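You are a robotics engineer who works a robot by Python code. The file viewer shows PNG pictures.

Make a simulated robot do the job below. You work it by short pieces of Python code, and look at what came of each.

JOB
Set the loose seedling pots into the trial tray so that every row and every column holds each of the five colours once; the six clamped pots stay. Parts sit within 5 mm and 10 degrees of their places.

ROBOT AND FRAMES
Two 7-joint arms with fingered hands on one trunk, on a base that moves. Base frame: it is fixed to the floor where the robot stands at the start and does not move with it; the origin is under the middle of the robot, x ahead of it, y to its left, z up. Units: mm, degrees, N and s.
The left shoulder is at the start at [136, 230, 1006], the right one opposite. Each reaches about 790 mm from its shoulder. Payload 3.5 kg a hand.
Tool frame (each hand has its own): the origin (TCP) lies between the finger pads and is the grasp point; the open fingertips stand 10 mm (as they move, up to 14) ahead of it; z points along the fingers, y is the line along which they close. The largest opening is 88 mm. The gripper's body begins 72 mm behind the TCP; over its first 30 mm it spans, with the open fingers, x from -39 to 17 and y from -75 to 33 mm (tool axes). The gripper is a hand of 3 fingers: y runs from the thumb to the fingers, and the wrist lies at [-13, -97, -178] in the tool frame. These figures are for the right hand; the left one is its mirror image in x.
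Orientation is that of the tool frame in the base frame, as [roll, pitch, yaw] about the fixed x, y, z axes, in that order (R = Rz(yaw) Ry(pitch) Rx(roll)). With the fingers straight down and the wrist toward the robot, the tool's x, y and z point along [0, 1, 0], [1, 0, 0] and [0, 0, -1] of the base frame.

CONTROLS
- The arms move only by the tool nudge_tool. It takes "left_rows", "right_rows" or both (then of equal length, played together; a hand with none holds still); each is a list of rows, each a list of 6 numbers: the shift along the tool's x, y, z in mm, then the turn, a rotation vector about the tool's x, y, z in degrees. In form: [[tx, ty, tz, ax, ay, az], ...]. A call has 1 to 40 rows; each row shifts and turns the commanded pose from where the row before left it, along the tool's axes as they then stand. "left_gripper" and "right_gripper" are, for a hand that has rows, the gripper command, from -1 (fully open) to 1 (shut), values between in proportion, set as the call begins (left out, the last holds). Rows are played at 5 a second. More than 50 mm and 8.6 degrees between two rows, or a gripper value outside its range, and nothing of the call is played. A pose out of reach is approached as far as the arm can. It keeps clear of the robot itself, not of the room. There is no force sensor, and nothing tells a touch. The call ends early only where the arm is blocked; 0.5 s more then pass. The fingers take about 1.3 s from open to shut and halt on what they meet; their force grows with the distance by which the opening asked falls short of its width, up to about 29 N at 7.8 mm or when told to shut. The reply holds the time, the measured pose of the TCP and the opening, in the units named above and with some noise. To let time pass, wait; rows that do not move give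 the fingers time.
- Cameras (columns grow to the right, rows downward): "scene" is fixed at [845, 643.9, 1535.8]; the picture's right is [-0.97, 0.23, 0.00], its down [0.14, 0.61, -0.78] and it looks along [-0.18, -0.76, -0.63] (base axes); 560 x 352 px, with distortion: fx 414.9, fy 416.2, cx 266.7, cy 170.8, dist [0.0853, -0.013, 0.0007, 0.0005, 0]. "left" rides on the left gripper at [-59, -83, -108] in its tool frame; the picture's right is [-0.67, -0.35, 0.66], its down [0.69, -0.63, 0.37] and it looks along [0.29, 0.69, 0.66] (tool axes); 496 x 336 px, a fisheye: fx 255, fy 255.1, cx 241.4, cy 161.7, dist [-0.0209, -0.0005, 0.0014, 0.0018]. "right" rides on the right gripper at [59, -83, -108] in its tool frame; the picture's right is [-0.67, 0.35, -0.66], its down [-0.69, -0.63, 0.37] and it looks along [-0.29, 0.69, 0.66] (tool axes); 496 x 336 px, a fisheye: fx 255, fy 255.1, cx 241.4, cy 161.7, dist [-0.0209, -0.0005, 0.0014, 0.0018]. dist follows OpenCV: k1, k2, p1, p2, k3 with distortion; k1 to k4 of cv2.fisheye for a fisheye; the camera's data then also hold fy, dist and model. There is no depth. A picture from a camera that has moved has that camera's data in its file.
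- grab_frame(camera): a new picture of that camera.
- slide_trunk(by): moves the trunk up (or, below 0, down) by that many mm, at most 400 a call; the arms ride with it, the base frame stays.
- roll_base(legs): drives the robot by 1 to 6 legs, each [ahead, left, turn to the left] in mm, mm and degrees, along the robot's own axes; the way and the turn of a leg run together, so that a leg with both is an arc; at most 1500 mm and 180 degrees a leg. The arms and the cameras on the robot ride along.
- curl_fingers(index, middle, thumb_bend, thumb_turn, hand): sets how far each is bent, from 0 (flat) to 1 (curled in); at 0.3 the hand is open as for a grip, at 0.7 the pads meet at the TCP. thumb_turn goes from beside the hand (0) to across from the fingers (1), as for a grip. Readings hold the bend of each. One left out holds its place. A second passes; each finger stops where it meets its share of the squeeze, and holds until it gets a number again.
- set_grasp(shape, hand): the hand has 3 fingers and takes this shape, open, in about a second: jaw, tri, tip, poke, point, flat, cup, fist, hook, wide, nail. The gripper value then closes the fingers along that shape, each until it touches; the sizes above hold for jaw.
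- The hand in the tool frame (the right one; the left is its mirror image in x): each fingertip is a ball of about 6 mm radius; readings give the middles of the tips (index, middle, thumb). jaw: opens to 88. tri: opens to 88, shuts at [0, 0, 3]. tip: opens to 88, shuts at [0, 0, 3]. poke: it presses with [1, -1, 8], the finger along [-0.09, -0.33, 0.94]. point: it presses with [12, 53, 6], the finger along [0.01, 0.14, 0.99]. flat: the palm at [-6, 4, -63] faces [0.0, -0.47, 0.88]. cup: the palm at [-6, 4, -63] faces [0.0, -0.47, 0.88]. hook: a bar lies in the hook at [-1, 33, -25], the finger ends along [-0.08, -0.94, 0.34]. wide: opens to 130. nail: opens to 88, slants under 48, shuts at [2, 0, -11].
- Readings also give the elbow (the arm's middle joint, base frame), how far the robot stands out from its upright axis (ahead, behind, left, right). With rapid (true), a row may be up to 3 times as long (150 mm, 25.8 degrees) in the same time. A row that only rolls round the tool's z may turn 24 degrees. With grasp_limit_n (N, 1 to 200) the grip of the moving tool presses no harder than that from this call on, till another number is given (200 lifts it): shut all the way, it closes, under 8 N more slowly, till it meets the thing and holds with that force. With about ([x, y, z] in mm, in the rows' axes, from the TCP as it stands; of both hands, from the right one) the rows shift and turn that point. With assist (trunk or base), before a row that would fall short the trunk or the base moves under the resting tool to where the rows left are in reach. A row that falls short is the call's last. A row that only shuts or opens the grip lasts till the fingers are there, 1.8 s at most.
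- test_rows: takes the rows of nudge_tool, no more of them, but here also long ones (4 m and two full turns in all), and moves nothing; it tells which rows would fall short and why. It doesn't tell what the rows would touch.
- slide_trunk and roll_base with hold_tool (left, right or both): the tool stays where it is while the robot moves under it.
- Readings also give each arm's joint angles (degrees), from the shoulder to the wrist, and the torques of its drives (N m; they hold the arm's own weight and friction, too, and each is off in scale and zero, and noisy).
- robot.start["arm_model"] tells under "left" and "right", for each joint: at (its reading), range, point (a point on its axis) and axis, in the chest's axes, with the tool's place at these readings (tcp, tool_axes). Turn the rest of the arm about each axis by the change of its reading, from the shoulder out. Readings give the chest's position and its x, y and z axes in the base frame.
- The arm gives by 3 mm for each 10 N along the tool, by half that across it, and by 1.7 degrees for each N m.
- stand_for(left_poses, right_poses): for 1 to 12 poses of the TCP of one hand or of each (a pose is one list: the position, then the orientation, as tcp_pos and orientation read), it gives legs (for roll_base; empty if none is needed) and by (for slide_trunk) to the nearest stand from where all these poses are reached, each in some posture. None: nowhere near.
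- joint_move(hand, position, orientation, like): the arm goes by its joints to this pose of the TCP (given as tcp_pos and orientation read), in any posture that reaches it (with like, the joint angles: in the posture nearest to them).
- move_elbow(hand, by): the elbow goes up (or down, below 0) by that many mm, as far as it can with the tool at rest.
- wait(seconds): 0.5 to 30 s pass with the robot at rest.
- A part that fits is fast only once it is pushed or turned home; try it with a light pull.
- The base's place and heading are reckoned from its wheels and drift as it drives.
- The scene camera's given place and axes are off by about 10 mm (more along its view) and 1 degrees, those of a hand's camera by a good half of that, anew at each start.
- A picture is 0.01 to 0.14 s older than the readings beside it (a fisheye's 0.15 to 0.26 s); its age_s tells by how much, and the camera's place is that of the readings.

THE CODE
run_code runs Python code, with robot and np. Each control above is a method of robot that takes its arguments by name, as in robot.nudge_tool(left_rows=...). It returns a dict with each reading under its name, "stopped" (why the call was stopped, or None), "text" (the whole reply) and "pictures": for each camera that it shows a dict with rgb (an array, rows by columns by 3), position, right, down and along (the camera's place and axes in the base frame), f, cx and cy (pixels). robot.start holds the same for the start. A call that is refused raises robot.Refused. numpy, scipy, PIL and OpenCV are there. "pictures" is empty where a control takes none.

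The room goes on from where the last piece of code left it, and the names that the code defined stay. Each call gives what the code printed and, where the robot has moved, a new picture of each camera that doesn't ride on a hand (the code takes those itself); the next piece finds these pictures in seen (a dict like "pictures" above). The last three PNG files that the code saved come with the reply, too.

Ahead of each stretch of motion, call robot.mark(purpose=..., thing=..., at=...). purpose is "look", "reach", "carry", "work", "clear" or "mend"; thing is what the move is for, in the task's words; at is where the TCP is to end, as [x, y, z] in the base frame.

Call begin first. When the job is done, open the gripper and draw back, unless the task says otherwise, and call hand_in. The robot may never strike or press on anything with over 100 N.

Request:
begin()

```text
The code runs in /workdir/runs/start0.
clock: 0.0
left_tcp_pos: [512.2, 72.7, 1122.7]
left_orientation: [-179.8, 0.0, 90.0]
left_width: 87.6
left_shape: jaw
left_bend: [0.3, 0.3, 0.3, 0.97]
left_fingertips: [[-4.8, 49.4, 2.0], [9.0, 50.7, 2.8], [0.1, -50.4, 1.7]]
left_joint angles: [146.7, 59.8, -73.0, 97.9, 137.5, -121.5, 112.6]
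left_joint torques: [7.36, 1.08, 6.36, -4.28, -0.39, -0.02, 0.09]
left_elbow: [341.6, 347.0, 1198.7]
right_tcp_pos: [381.9, -302.2, 1122.5]
right_orientation: [-179.9, -0.1, 90.0]
right_width: 87.4
right_shape: jaw
right_bend: [0.3, 0.3, 0.3, 0.97]
right_fingertips: [[5.8, 49.1, 2.0], [-8.5, 50.0, 3.2], [0.1, -50.6, 2.0]]
right_joint angles: [66.6, 146.9, -6.8, 115.9, 162.2, -87.9, 54.0]
right_joint torques: [0.4, 3.34, 2.77, -4.28, -0.15, 0.19, 0.07]
right_elbow: [40.8, -429.0, 1193.8]
trunk travel left (down, up): [-84.0, 370.0]
robot x, y, heading: [1.1, 1.7, -0.0]
stands out: [576.0, 243.0, 407.0, 507.0]
chest position: [79.7, -0.0, 989.9]
chest axes: [[0.935, 0.0002, -0.3546], [0.0, 1.0, 0.0007], [0.3546, -0.0006, 0.935]]
at 0 s; pictures: scene
```

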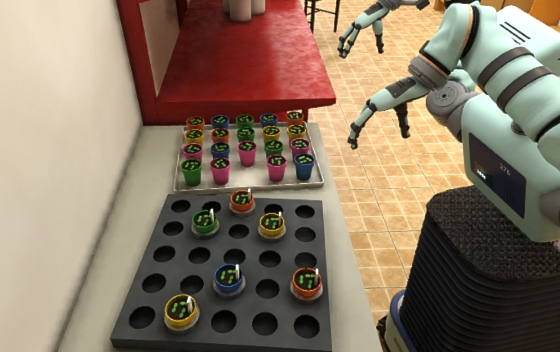

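```python
from PIL import Image
import cv2, json
print(robot.start.keys())
for k,v in robot.start.items():
    if k not in('pictures','text'): print(k, v)
p=robot.start['pictures']['scene']
print({k:v for k,v in p.items() if k!='rgb'})
def save(p,name,s=2,crop=None):
    im=p['rgb'] if isinstance(p,dict) else p
    if crop: im=im[crop[1]:crop[3],crop[0]:crop[2]]
    im=cv2.resize(np.ascontiguousarray(im).astype(np.uint8),None,fx=s,fy=s,interpolation=cv2.INTER_CUBIC)
    Image.fromarray(im).save(name)
save(p,'s.png',5,(100,100,350,352))
r=robot.grab_frame(camera='left'); print(r.keys()); L0=r['pictures']['left']; save(L0,'l.png')
print({k:v for k,v in L0.items() if k!='rgb'})
r=robot.grab_frame(camera='right'); R0=r['pictures']['right']; save(R0,'r.png')
```

```text
dict_keys(['stopped', 'text', 'clock', 'left_tcp_pos', 'left_orientation', 'left_width', 'left_shape', 'left_bend', 'left_fingertips', 'left_joint angles', 'left_joint torques', 'left_elbow', 'right_tcp_pos', 'right_orientation', 'right_width', 'right_shape', 'right_bend', 'right_fingertips', 'right_joint angles', 'right_joint torques', 'right_elbow', 'trunk travel left (down, up)', 'robot x, y, heading', 'stands out', 'chest position', 'chest axes', 'pictures', 'arm_model'])
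stopped None
clock 0.0
left_tcp_pos [512.2, 72.7, 1122.7]
left_orientation [-179.8, 0.0, 90.0]
left_width 87.6
left_shape jaw
left_bend [0.3, 0.3, 0.3, 0.97]
left_fingertips [[-4.8, 49.4, 2.0], [9.0, 50.7, 2.8], [0.1, -50.4, 1.7]]
left_joint angles [146.7, 59.8, -73.0, 97.9, 137.5, -121.5, 112.6]
left_joint torques [7.36, 1.08, 6.36, -4.28, -0.39, -0.02, 0.09]
left_elbow [341.6, 347.0, 1198.7]
right_tcp_pos [381.9, -302.2, 1122.5]
right_orientation [-179.9, -0.1, 90.0]
right_width 87.4
right_shape jaw
right_bend [0.3, 0.3, 0.3, 0.97]
right_fingertips [[5.8, 49.1, 2.0], [-8.5, 50.0, 3.2], [0.1, -50.6, 2.0]]
right_joint angles [66.6, 146.9, -6.8, 115.9, 162.2, -87.9, 54.0]
right_joint torques [0.4, 3.34, 2.77, -4.28, -0.15, 0.19, 0.07]
right_elbow [40.8, -429.0, 1193.8]
trunk travel left (down, up) [-84.0, 370.0]
robot x, y, heading [1.1, 1.7, -0.0]
stands out [576.0, 243.0, 407.0, 507.0]
chest position [79.7, -0.0, 989.9]
chest axes [[0.935, 0.0002, -0.3546], [0.0, 1.0, 0.0007], [0.3546, -0.0006, 0.935]]
arm_model {'left': {'at': [146.69, 59.81, -72.96, 97.89, 137.52, -121.48, 112.65], 'range': [[-66.0, 170.0], [-23.0, 147.0], [-147.0, 147.0], [2.0, 144.0], [-164.0, 164.0], [-164.0, 164.0], [-172.0, 172.0]], 'point': [[36.2, 173.7, 0.1], [47.0, 230.3, 35.1], [83.2, 272.3, 106.3], [171.0, 345.1, 286.0], [187.7, 269.4, 342.5], [198.0, 87.6, 410.7], [244.6, 87.6, 381.5]], 'axis': [[0.0008, -0.9555, -0.2949], [-0.8376, -0.1618, 0.5217], [-0.4014, -0.4656, -0.7888], [0.9094, -0.1003, -0.4036], [-0.0527, 0.9349, -0.3509], [-0.8484, 0.3326, -0.4118], [-0.8472, 0.0005, 0.5312]], 'slides': [False, False, False, False, False, False, False], 'tcp': [351.9, 74.8, 279.2], 'tool_axes': [[-0.0003, 1.0, -0.0014], [0.9341, 0.0008, 0.3569], [0.3569, -0.0012, -0.9341]]}, 'right': {'at': [66.56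, 146.89, -6.78, 115.92, 162.18, -87.91, 54.02], 'range': [[-66.0, 170.0], [-23.0, 147.0], [-147.0, 147.0], [2.0, 144.0], [-164.0, 164.0], [-164.0, 164.0], [-172.0, 172.0]], 'point': [[36.1, -172.3, 0.3], [54.3, -236.2, 11.9], [1.2, -295.8, 54.2], [-109.0, -429.4, 177.8], [-55.7, -402.4, 252.8], [77.4, -313.7, 363.3], [123.9, -313.7, 334.1]], 'axis': [[-0.0013, -0.9552, 0.2961], [-0.3947, -0.2716, -0.8778], [-0.5879, -0.6595, 0.4684], [-0.6546, 0.7281, 0.2036], [0.6844, 0.4564, 0.5685], [0.7969, -0.5075, 0.3278], [0.8469, 0.0006, -0.5318]], 'slides': [False, False, False, False, False, False, False], 'tcp': [231.2, -300.9, 231.7], 'tool_axes': [[-0.0012, 1.0, -0.0009], [0.9344, 0.0015, 0.3563], [0.3563, -0.0004, -0.9344]]}}
{'position': array([ 845. ,  643.9, 1535.8]), 'right': array([-0.9734,  0.2291,  0.    ]), 'down': array([ 0.1442,  0.6126, -0.7771]), 'along': array([-0.178 , -0.7565, -0.6293]), 'f': 414.9, 'cx': 266.7, 'cy': 170.8, 'fy': 416.2, 'dist': array([ 0.0853, -0.013 ,  0.0007,  0.0005,  0.    ]), 'model': 'radial', 'age_s': 0.062}
dict_keys(['stopped', 'text', 'taken', 'pictures'])
{'position': array([ 428.9,   14.6, 1231.4]), 'right': array([-0.3469, -0.6704, -0.6559]), 'down': array([-0.6312,  0.6841, -0.3655]), 'along': array([ 0.6937,  0.2872, -0.6605]), 'f': 255.0, 'cx': 241.4, 'cy': 161.7, 'fy': 255.1, 'dist': array([-0.0209, -0.0005,  0.0014,  0.0018]), 'model': 'fisheye', 'age_s': 0.192}
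at 0 s; pictures: s.png, l.png, r.png
```

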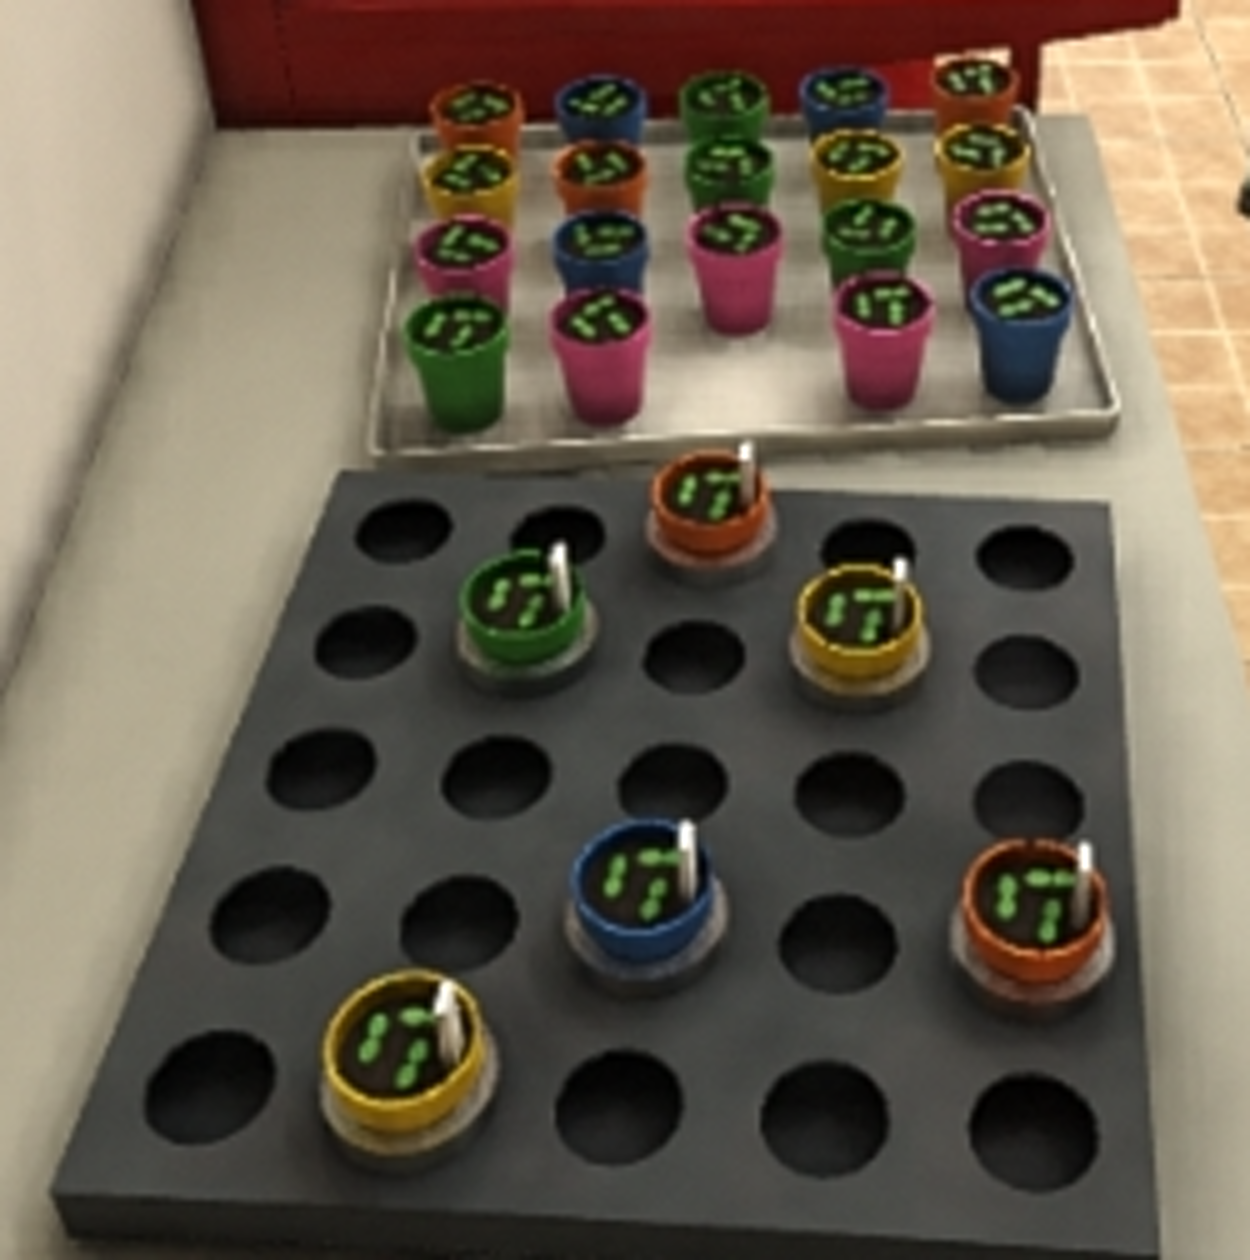

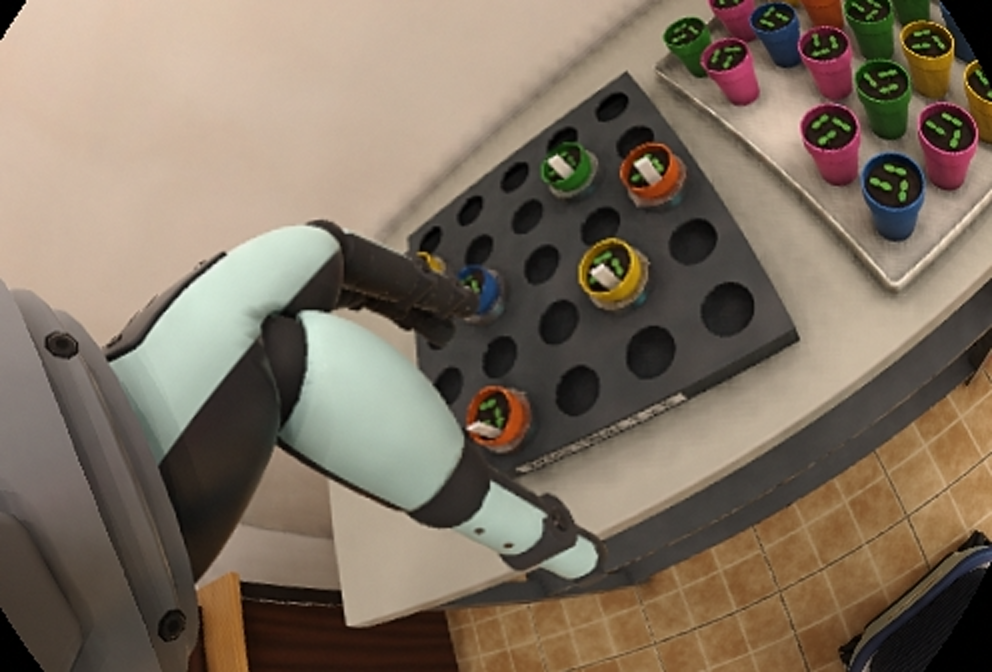

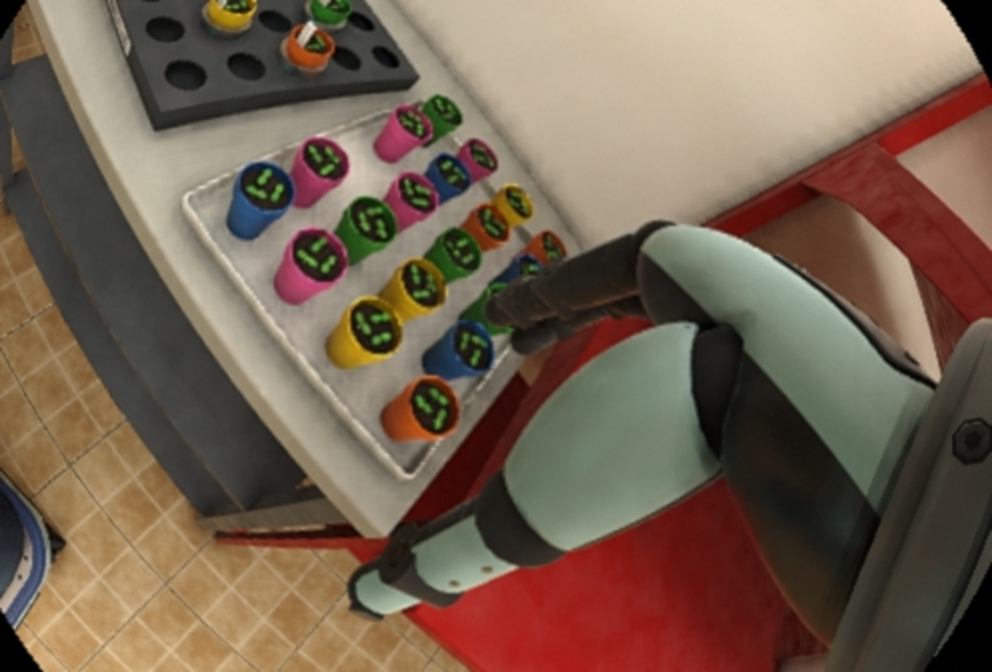

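```python
from scipy.spatial.transform import Rotation as Rot
from scipy.optimize import least_squares
def grab(cam,n=4):
    ps=[robot.grab_frame(camera=cam)['pictures'][cam] for i in range(n)]
    p=dict(ps[-1]); p['rgb']=np.clip(np.mean([q['rgb'].astype(float) for q in ps],0),0,255).round().astype(np.uint8)
    for k in('position','right','down','along'): p[k]=np.mean([q[k] for q in ps],0)
    return p
S0=grab('scene',8); L0=grab('left',8); R0=grab('right',8)
def savegrid(p,name,s,crop,step=10,pts=None):
    im=p['rgb'][crop[1]:crop[3],crop[0]:crop[2]]
    im=cv2.resize(np.ascontiguousarray(im),None,fx=s,fy=s,interpolation=cv2.INTER_CUBIC)
    if step:
      for x in range((crop[0]//step+1)*step,crop[2],step):
        X=int((x-crop[0]+.5)*s); cv2.line(im,(X,0),(X,8),(255,255,0),1); cv2.putText(im,str(x),(X-12,20),0,.4,(255,255,0),1)
      for y in range((crop[1]//step+1)*step,crop[3],step):
        Y=int((y-crop[1]+.5)*s); cv2.line(im,(0,Y),(8,Y),(255,255,0),1); cv2.putText(im,str(y),(10,Y+4),0,.4,(255,255,0),1)
    if pts is not None:
        for q in pts:
            if np.all(np.isfinite(q)) and np.abs(q).max()<2000:
                cv2.circle(im,(int(round((q[0]-crop[0]+.5)*s-.5)),int(round((q[1]-crop[1]+.5)*s-.5))),1,(0,255,255),-1)
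    Image.fromarray(im).save(name)
savegrid(S0,'s.png',7,(160,100,340,210))
savegrid(L0,'l.png',4,(190,0,496,260),20)
savegrid(R0,'r.png',4,(40,0,320,280),20)
```

```text
at 0 s; pictures: s.png, l.png, r.png
```

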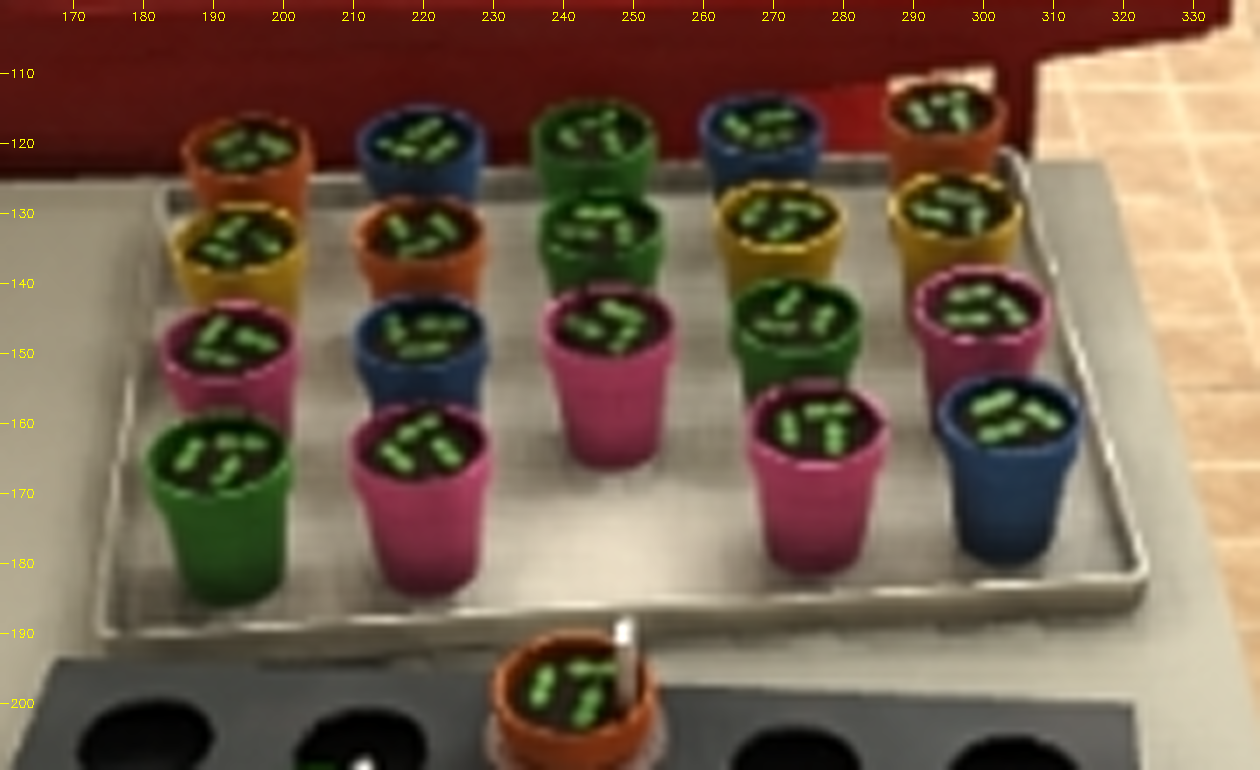

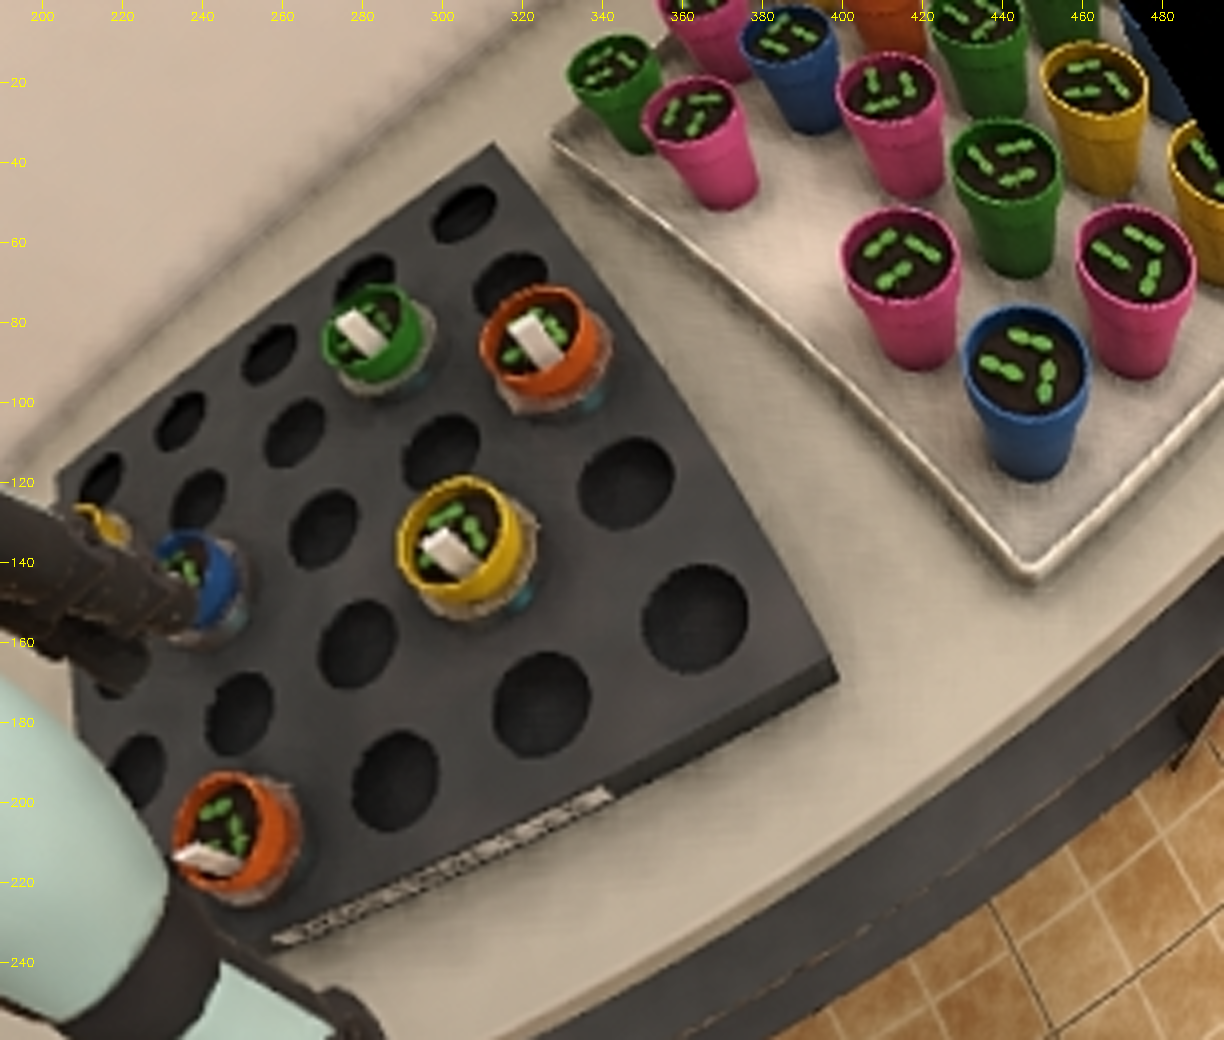

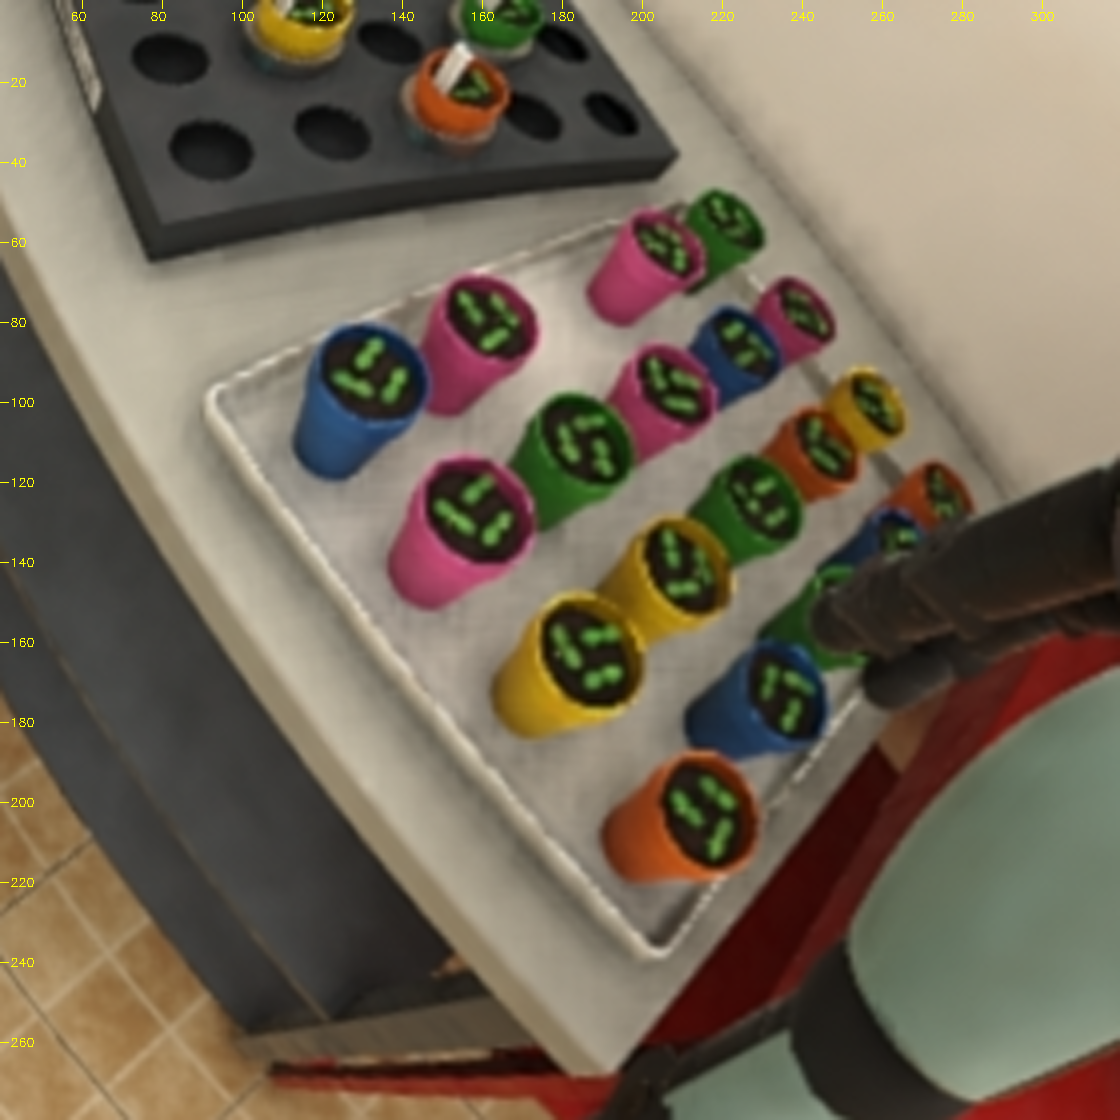

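```python
def camR(p):
    R=np.array([p['right'],p['down'],p['along']]).T
    U,_,Vt=np.linalg.svd(R); return U@Vt
def proj(p,X,d=None):
    X=np.atleast_2d(np.array(X,float)); R=camR(p); c=np.array(p['position'],float)
    if d is not None:
        c=c+R@d[:3]; R=R@Rot.from_rotvec(np.radians(d[3:6])).as_matrix()
    Y=(X-c)@R
    k=p['dist']
    if p['model']=='fisheye':
        r=np.hypot(Y[:,0],Y[:,1]); th=np.arctan2(r,Y[:,2])
        td=th*(1+k[0]*th**2+k[1]*th**4+k[2]*th**6+k[3]*th**8)
        x=Y[:,0]/np.maximum(r,1e-9)*td; y=Y[:,1]/np.maximum(r,1e-9)*td
    else:
        a=Y[:,0]/Y[:,2]; b=Y[:,1]/Y[:,2]; r2=a*a+b*b; f=1+k[0]*r2+k[1]*r2**2+k[4]*r2**3
        x=a*f+2*k[2]*a*b+k[3]*(r2+2*a*a); y=b*f+k[2]*(r2+2*b*b)+2*k[3]*a*b
    return np.c_[p['f']*x+p['cx'],p['fy']*y+p['cy']]
def ray(p,uv,d=None):
    R=camR(p); c=np.array(p['position'],float)
    if d is not None:
        c=c+R@d[:3]; R=R@Rot.from_rotvec(np.radians(d[3:6])).as_matrix()
    K=np.array([[p['f'],0,p['cx']],[0,p['fy'],p['cy']],[0,0,1]])
    u=np.array(uv,float).reshape(-1,1,2)
    n=(cv2.fisheye.undistortPoints(u,K,np.array(p['dist'])) if p['model']=='fisheye' else cv2.undistortPoints(u,K,np.array(p['dist']))).reshape(-1,2)
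    v=np.c_[n,np.ones(len(n))]@R.T
    return c,v/np.linalg.norm(v,axis=1)[:,None]
def onz(p,uv,z,d=None):
    c,v=ray(p,uv,d); return c+v*((z-c[2])/v[:,2])[:,None]
def cv(D,s,o): return {k:(np.array(v)+.5)/s-.5+np.array(o) for k,v in D.items()}
HS=cv({(0,0):(1025,558),(4,0):(404,531),(0,1):(1026,672),(2,1):(694,656),(4,1):(365,642),(0,2):(1028,801),(1,2):(850,794),(2,2):(673,784),(3,2):(497,777),(4,2):(321,769),(1,3):(838,944),(3,3):(459,923),(4,3):(270,915),(0,4):(1034,1132),(1,4):(825,1119),(2,4):(619,1107),(4,4):(210,1086)},5,(100,100))
HL=cv({(0,0):(695,618),(1,0):(626,482),(4,0):(463,213),(0,1):(541,704),(2,1):(441,452),(0,2):(395,781),(1,2):(357,644),(2,2):(323,528),(3,2):(294,432),(4,2):(270,354),(1,3):(239,713),(3,3):(199,498),(4,3):(181,421)},4,(190,0))
HR=cv({(0,0):(211,150),(1,0):(333,133),(4,0):(612,113),(0,1):(170,58),(2,1):(389,42)},4,(40,0))
PS=cv({(0,0):(1010,413),(1,0):(817,421),(3,0):(420,444),(4,0):(220,453),(0,1):(981,303),(1,1):(796,314),(2,1):(609,319),(3,1):(422,331),(4,1):(230,339),(0,2):(955,207),(1,2):(779,214),(2,2):(601,224),(3,2):(420,231),(4,2):(238,238),(0,3):(944,110),(1,3):(762,124),(2,3):(594,130),(3,3):(421,137),(4,3):(248,147)},7,(160,100))
PL=cv({(0,0):(1026,362),(1,0):(900,257),(3,0):(691,110),(4,0):(611,65),(0,1):(1136,255),(1,1):(1006,162),(2,1):(888,89),(3,1):(788,36),(1,2):(1094,80)},4,(190,0))
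PR=cv({(0,0):(372,372),(1,0):(490,319),(3,0):(667,246),(4,0):(733,221),(0,1):(479,510),(1,1):(586,443),(2,1):(672,385),(3,1):(745,343),(4,1):(807,311),(0,2):(591,650),(1,2):(679,568),(2,2):(759,500),(3,2):(824,449),(4,2):(875,403),(0,3):(709,815),(1,3):(786,693),(4,3):(943,494)},4,(40,0))
pk=sorted(PS)
def hole(g,k):
    c,s=np.cos(np.radians(g[3])),np.sin(np.radians(g[3])); a,b=(k[0]-2)*g[4],(k[1]-2)*g[4]
    return np.array([g[0]+c*a-s*b,g[1]+s*a+c*b,g[2]])
def res(x):
    g=x[:5]; zt=x[5]; ds=x[6:24].reshape(3,6); P=x[24:].reshape(-1,2); out=[]
    for p,H,Q,d,sg in zip((S0,L0,R0),(HS,HL,HR),(PS,PL,PR),ds,(1,.6,.6)):
        out.append((proj(p,[hole(g,k) for k in H],d)-np.array(list(H.values()))).ravel()/.4)
        out.append((proj(p,[[*P[pk.index(k)],zt] for k in Q],d)-np.array(list(Q.values()))).ravel()/.4)
        out.append(d/np.array([6,6,10,.6,.6,.6])/sg)
    return np.concatenate(out)
x0=np.r_[700,100,880,0,70,900,np.zeros(18),np.array([onz(S0,PS[k],900)[0,:2] for k in pk]).ravel()]
sol=least_squares(res,x0); x=sol.x
np.set_printoptions(precision=1,suppress=True,linewidth=160)
print(x[:6],'\n',x[6:24].reshape(3,6),np.sqrt(np.mean(sol.fun**2)))
cov=np.linalg.inv(sol.jac.T@sol.jac); print(np.sqrt(np.diag(cov))[:26])
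POT={k:x[24:].reshape(-1,2)[i] for i,k in enumerate(pk)}
for k in pk: print(k,POT[k])
G=x[:5].copy(); DS,DL,DR=x[6:24].reshape(3,6).copy(); ZT=x[5]
for k in [(0,0),(4,0),(0,4),(4,4)]: print(k,hole(G,k))
import itertools
fixed={(2,0):'O',(1,1):'Y',(3,1):'G',(0,3):'O',(2,3):'B',(3,4):'Y'}
sols=[]
def rec(j,rows):
    if j==5: sols.append(rows); return
    for p in itertools.permutations('OYGBP'):
        if all(fixed.get((i,j),p[i])==p[i] for i in range(5)) and all(p[i]!=r[i] for r in rows for i in range(5)): rec(j+1,rows+[''.join(p)])
rec(0,[]); print(sols)
```

```text
[782.3  82.1 886.5 -16.9  70.6 916.5] 
 [[-3.9  2.6 10.9  1.5  0.1 -0. ]
 [-2.   3.6 -5.1 -0.5  0.3  0.4]
 [ 2.4  0.5  4.2 -0.   0.3 -0.4]] 0.5897797927836711
[4.3 3.2 4.3 0.2 0.6 4.1 4.3 4.1 7.7 0.1 0.2 0.2 2.7 2.6 3.4 0.2 0.2 0.2 2.8 3.1 3.6 0.2 0.2 0.2 3.4 2.8]
(0, 0) [ 561.3 -163.9]
(0, 1) [ 551.5 -234.3]
(0, 2) [ 542.1 -303.2]
(0, 3) [ 523.6 -380.4]
(1, 0) [ 630.2 -174.3]
(1, 1) [ 620.3 -244.5]
(1, 2) [ 609.9 -312.4]
(1, 3) [ 600.7 -384.1]
(2, 1) [ 690.4 -253.8]
(2, 2) [ 679.4 -322.5]
(2, 3) [ 669.3 -393.9]
(3, 0) [ 770.2 -195. ]
(3, 1) [ 759.3 -263.9]
(3, 2) [ 749.3 -334.3]
(3, 3) [ 739.5 -404.4]
(4, 0) [ 839.2 -204.9]
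(4, 1) [ 829.8 -275.7]
(4, 2) [ 819.6 -343.6]
(4, 3) [ 809.4 -411.1]
(0, 0) [606.2 -11.8 886.5]
(4, 0) [876.1 -94.1 886.5]
(0, 4) [688.5 258.2 886.5]
(4, 4) [958.4 175.9 886.5]
[['YPOBG', 'BYPGO', 'GBYOP', 'OGBPY', 'POGYB']]
at 0 s; pictures: none, as the robot has not moved
```

```python
def tri(obs):
    A=np.zeros((3,3));b=np.zeros(3);rs=[]
    for p,uv,d in obs:
        c,v=ray(p,uv,d);v=v[0];M=np.eye(3)-np.outer(v,v);A+=M;b+=M@c;rs.append((c,M))
    X=np.linalg.solve(A,b); return X,[round(np.linalg.norm(M@(X-c)),1) for c,M in rs]
def u(X,Y,s,o): return (np.array([X,Y])+.5)/s-.5+np.array(o)
print('tray corner top',tri([(S0,u(1110,504,5,(100,100)),DS),(L0,u(829,655,4,(190,0)),DL),(R0,u(160,225,4,(40,0)),DR)]))
print('tray corner bot',tri([(L0,u(839,678,4,(190,0)),DL),(R0,u(151,262,4,(40,0)),DR)]))
print('supply corner',tri([(S0,u(1143,574,7,(160,100)),DS),(L0,u(1031,575,4,(190,0)),DL),(R0,u(210,403,4,(40,0)),DR)]))
print('table corner',tri([(S0,u(1104,161,7,(160,100)),DS),(R0,u(600,1075,4,(40,0)),DR)]))
print('label',tri([(S0,u(625,620,7,(160,100)),DS),(L0,u(519,316,4,(190,0)),DL),(R0,u(463,46,4,(40,0)),DR)]))
print('clamped top',tri([(S0,u(575,688,7,(160,100)),DS),(L0,u(533,334,4,(190,0)),DL),(R0,u(467,82,4,(40,0)),DR)]))
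def circ(c,r,n=40):
    t=np.linspace(0,2*np.pi,n,endpoint=False); return np.c_[c[0]+r*np.cos(t),c[1]+r*np.sin(t),np.full(n,c[2])]
pts=np.vstack([circ([*POT[k],ZT],23) for k in pk]+[circ([*POT[k],ZT-52],16) for k in [(0,0),(1,0),(3,0),(4,0),(0,1),(2,1),(0,2),(0,3)]]+[circ(hole(G,(i,j)),19) for i in range(5) for j in range(5)])
savegrid(L0,'l.png',5,(250,0,496,220),20,proj(L0,pts,DL))
savegrid(R0,'r.png',4,(40,0,320,280),20,proj(R0,pts,DR))
savegrid(S0,'s.png',2.5,(0,0,560,352),20)
```

```text
tray corner top (array([556.5, -37.5, 885.9]), [np.float64(0.1), np.float64(0.3), np.float64(0.4)])
tray corner bot (array([557. , -38.1, 860.8]), [np.float64(0.2), np.float64(0.2)])
supply corner (array([ 524.1, -118.1,  871.7]), [np.float64(0.5), np.float64(1.2), np.float64(1.0)])
table corner (array([ 432.4, -424. ,  851.2]), [np.float64(0.6), np.float64(0.6)])
label (array([724.5, -47.9, 945.9]), [np.float64(0.5), np.float64(1.1), np.float64(1.6)])
clamped top (array([741.3, -52.4, 917.9]), [np.float64(0.4), np.float64(0.6), np.float64(0.8)])
at 0 s; pictures: l.png, r.png, s.png
```

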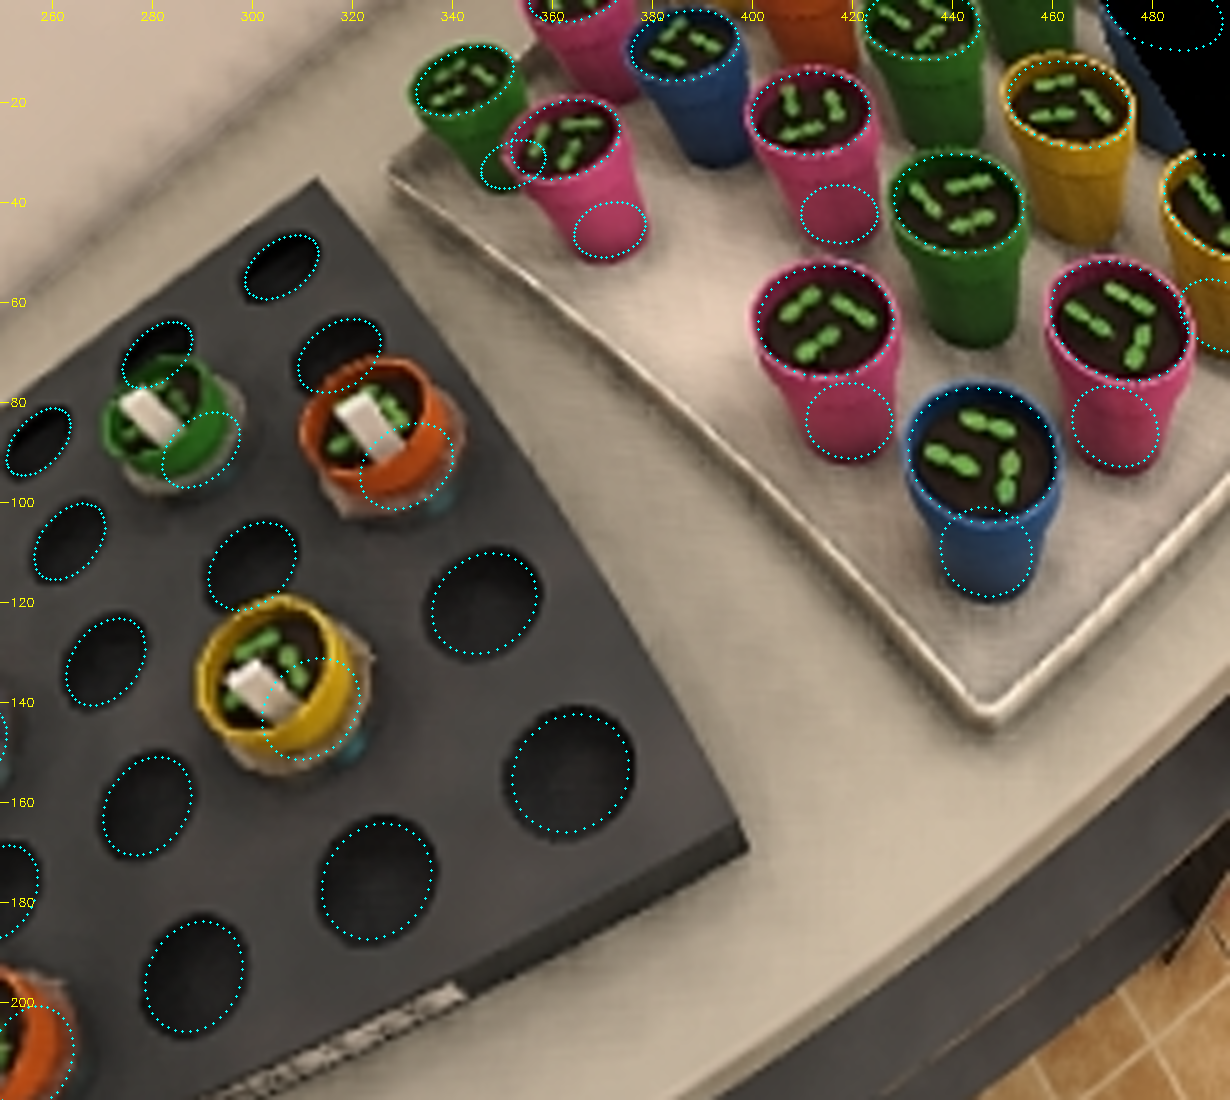

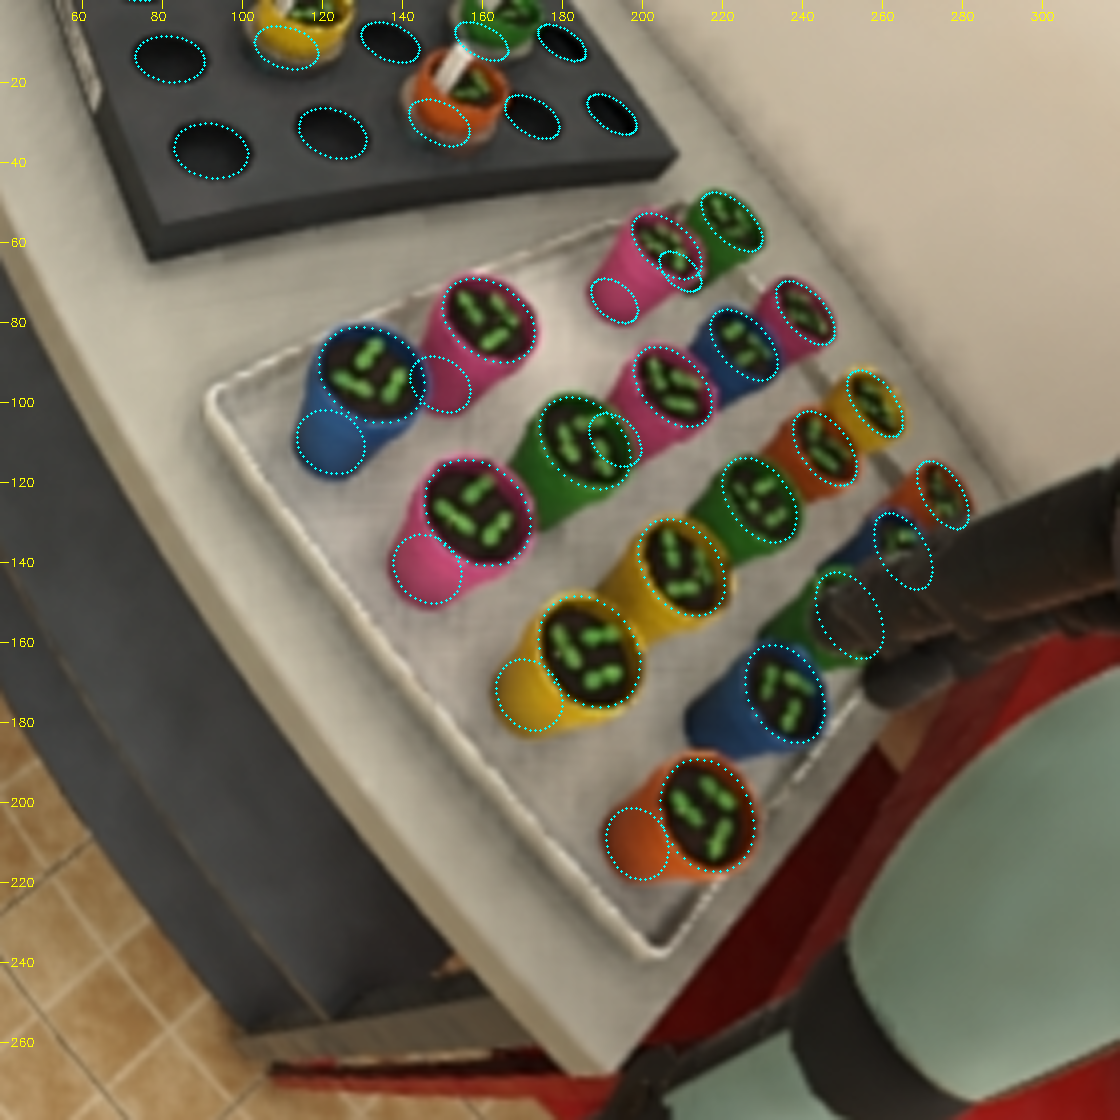

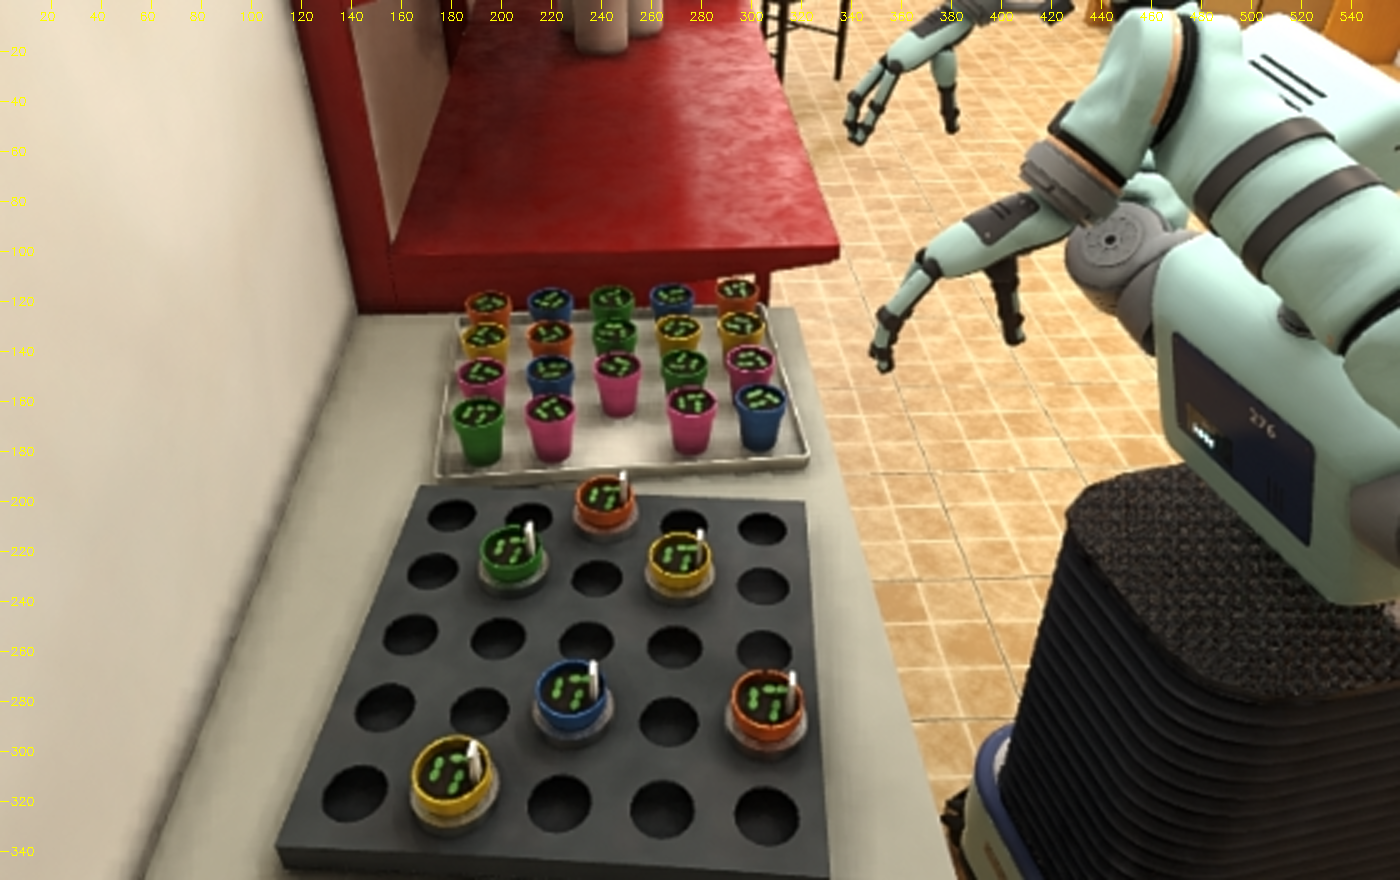

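```python
print('red corner',tri([(S0,u(838,246,2.5,(0,0)),DS),(R0,u(272,1071,4,(40,0)),DR)]))
print('red corner',tri([(S0,u(838,258,2.5,(0,0)),DS),(R0,u(272,1071,4,(40,0)),DR)]))
print('table edge',onz(S0,[u(795,308,2.5,(0,0)),u(868,540,2.5,(0,0)),u(955,878,2.5,(0,0))],861,DS))
print('table edge L',onz(L0,[u(345,625,2,(0,0)),u(700,460,2,(0,0)),u(990,280,2,(0,0))],861,DL))
print('wall',onz(S0,[u(358,315,2.5,(0,0)),u(232,645,2.5,(0,0)),u(140,878,2.5,(0,0))],861,DS))
for z in (900,930,960): print('red edge',z,onz(S0,[u(838,246,2.5,(0,0)),u(400,257,2.5,(0,0))],z,DS))
print('base front',[onz(S0,[u(975,780,2.5,(0,0)),u(1000,730,2.5,(0,0))],z,DS) for z in (100,200,300)])
def pose(p,yaw): return [float(p[0]),float(p[1]),float(p[2]),180,0,float(yaw)]
for yaw in (45,70,90,120,135):
    P=[pose([*POT[k],905],yaw) for k in [(0,0),(4,0),(0,3),(4,3)]]+[pose(hole(G,k)+[0,0,25],yaw) for k in [(0,0),(4,0),(0,4),(4,4)]]
    r=robot.stand_for(right_poses=P); print(yaw,r['text'])
    r=robot.stand_for(left_poses=P); print('L',yaw,r['text'])
```

```text
red corner (array([ 378.9, -315.8,  968.9]), [np.float64(48.6), np.float64(48.6)])
red corner (array([ 378.9, -317.4,  953.7]), [np.float64(46.4), np.float64(46.4)])
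table edge [[ 438.  -407.4  861. ]
 [ 506.3   -0.6  861. ]
 [ 573.7  313.2  861. ]]
table edge L [[ 613.2  537.6  861. ]
 [ 539.9   78.8  861. ]
 [ 469.6 -180.   861. ]]
wall [[ 962.  -511.7  861. ]
 [1060.5   -6.   861. ]
 [1097.9  186.1  861. ]]
red edge 900 [[ 359.6 -478.2  900. ]
 [ 904.2 -574.4  900. ]]
red edge 930 [[ 382.9 -424.9  930. ]
 [ 901.5 -516.4  930. ]]
red edge 960 [[ 406.3 -371.6  960. ]
 [ 898.8 -458.5  960. ]]
base front [array([[ 159.9, -193.4,  100. ],
       [  78.1, -268.5,  100. ]]), array([[ 208.1, -135.3,  200. ],
       [ 132. , -205.1,  200. ]]), array([[ 256.2,  -77.1,  300. ],
       [ 185.9, -141.6,  300. ]])]
45 legs: [[225.0, 75.0, 0.0], [0.0, 0.0, 60.0]]
by: 300.0
L 45 legs: [[225.0, 75.0, 0.0], [0.0, 0.0, -90.0]]
by: 300.0
70 legs: [[225.0, 0.0, 0.0], [0.0, 0.0, 60.0]]
by: 300.0
L 70 legs: [[225.0, 0.0, 0.0], [0.0, 0.0, -90.0]]
by: 300.0
90 legs: [[225.0, 0.0, 0.0], [0.0, 0.0, 60.0]]
by: 300.0
L 90 legs: [[225.0, 0.0, 0.0], [0.0, 0.0, -90.0]]
by: 300.0
120 legs: [[225.0, 0.0, 0.0], [0.0, 0.0, 60.0]]
by: 300.0
L 120 legs: [[225.0, -75.0, 0.0], [0.0, 0.0, -90.0]]
by: 300.0
135 legs: [[225.0, 0.0, 0.0], [0.0, 0.0, 60.0]]
by: 300.0
L 135 legs: [[225.0, -75.0, 0.0], [0.0, 0.0, -90.0]]
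by: 300.0
at 0 s; pictures: scene
```

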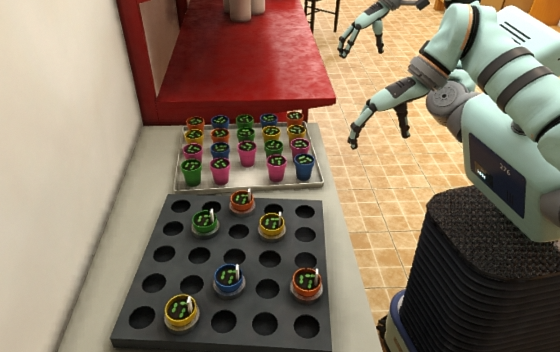

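```python
savegrid(L0,'l.png',5,(300,180,496,336),20)
savegrid(R0,'r.png',4,(0,100,300,336),20)
savegrid(S0,'s.png',4,(300,120,560,352),20)
for z in (0,100,200,300):
    print(z,onz(L0,[u(842,655,2,(0,0)),u(900,590,2,(0,0)),u(975,538,2,(0,0))],z,DL)[:,:2].ravel(),onz(R0,[u(5,475,2,(0,0)),u(55,545,2,(0,0)),u(20,620,2,(0,0))],z,DR)[:,:2].ravel())
AM=robot.start['arm_model']
def fk(side,q,full=False):
    m=AM[side]; R=np.eye(3); t=np.zeros(3); pts=[];axs=[]
    for i in range(7):
        a=np.array(m['axis'][i]);a=a/np.linalg.norm(a);p=np.array(m['point'][i])
        pts.append(R@p+t);axs.append(R@a)
        Ri=Rot.from_rotvec(a*np.radians(q[i]-m['at'][i])).as_matrix()
        t=t+R@(p-Ri@p); R=R@Ri
    T=np.array(m['tool_axes']).T
    if full: return R@np.array(m['tcp'])+t,R@T,np.array(pts),np.array(axs)
    return R@np.array(m['tcp'])+t,R@T
for s in('left','right'):
    p,R,pts,axs=fk(s,AM[s]['at'],True)
    C=np.array(robot.start['chest axes']).T; c=np.array(robot.start['chest position'])
    print(C@p+c,'\n',pts@C.T+c)
```

```text
0 [ 187.9  196.7  229.    14.4  195.1 -185.1] [ 217.5    9.5  184.8 -172.3  -15.  -199.2]
100 [ 207.   182.1  244.7   14.6  213.6 -168.7] [ 224.4  -11.4  194.4 -178.3   10.9 -203.1]
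200 [ 226.1  167.5  260.5   14.8  232.2 -152.4] [ 231.3  -32.2  204.  -184.4   36.8 -207. ]
300 [ 245.2  153.   276.3   15.   250.7 -136. ] [ 238.3  -53.1  213.6 -190.5   62.6 -210.8]
[ 507.7   74.7 1126.2] 
 [[ 113.6  173.7  977.3]
 [ 136.1  230.3 1006.2]
 [ 195.2  272.3 1060. ]
 [ 341.   345.  1196.9]
 [ 376.7  269.2 1243.8]
 [ 410.5   87.4 1303.8]
 [ 443.7   87.4 1259.9]]
[ 378.  -301.  1124.3] 
 [[ 113.6 -172.3  977.3]
 [ 134.7 -236.2  981.6]
 [ 100.  -295.8 1039.9]
 [  40.8 -429.5 1194.5]
 [ 117.3 -402.6 1245.7]
 [ 280.9 -313.9 1301.9]
 [ 314.  -313.9 1258.1]]
at 0 s; pictures: l.png, r.png, s.png
```

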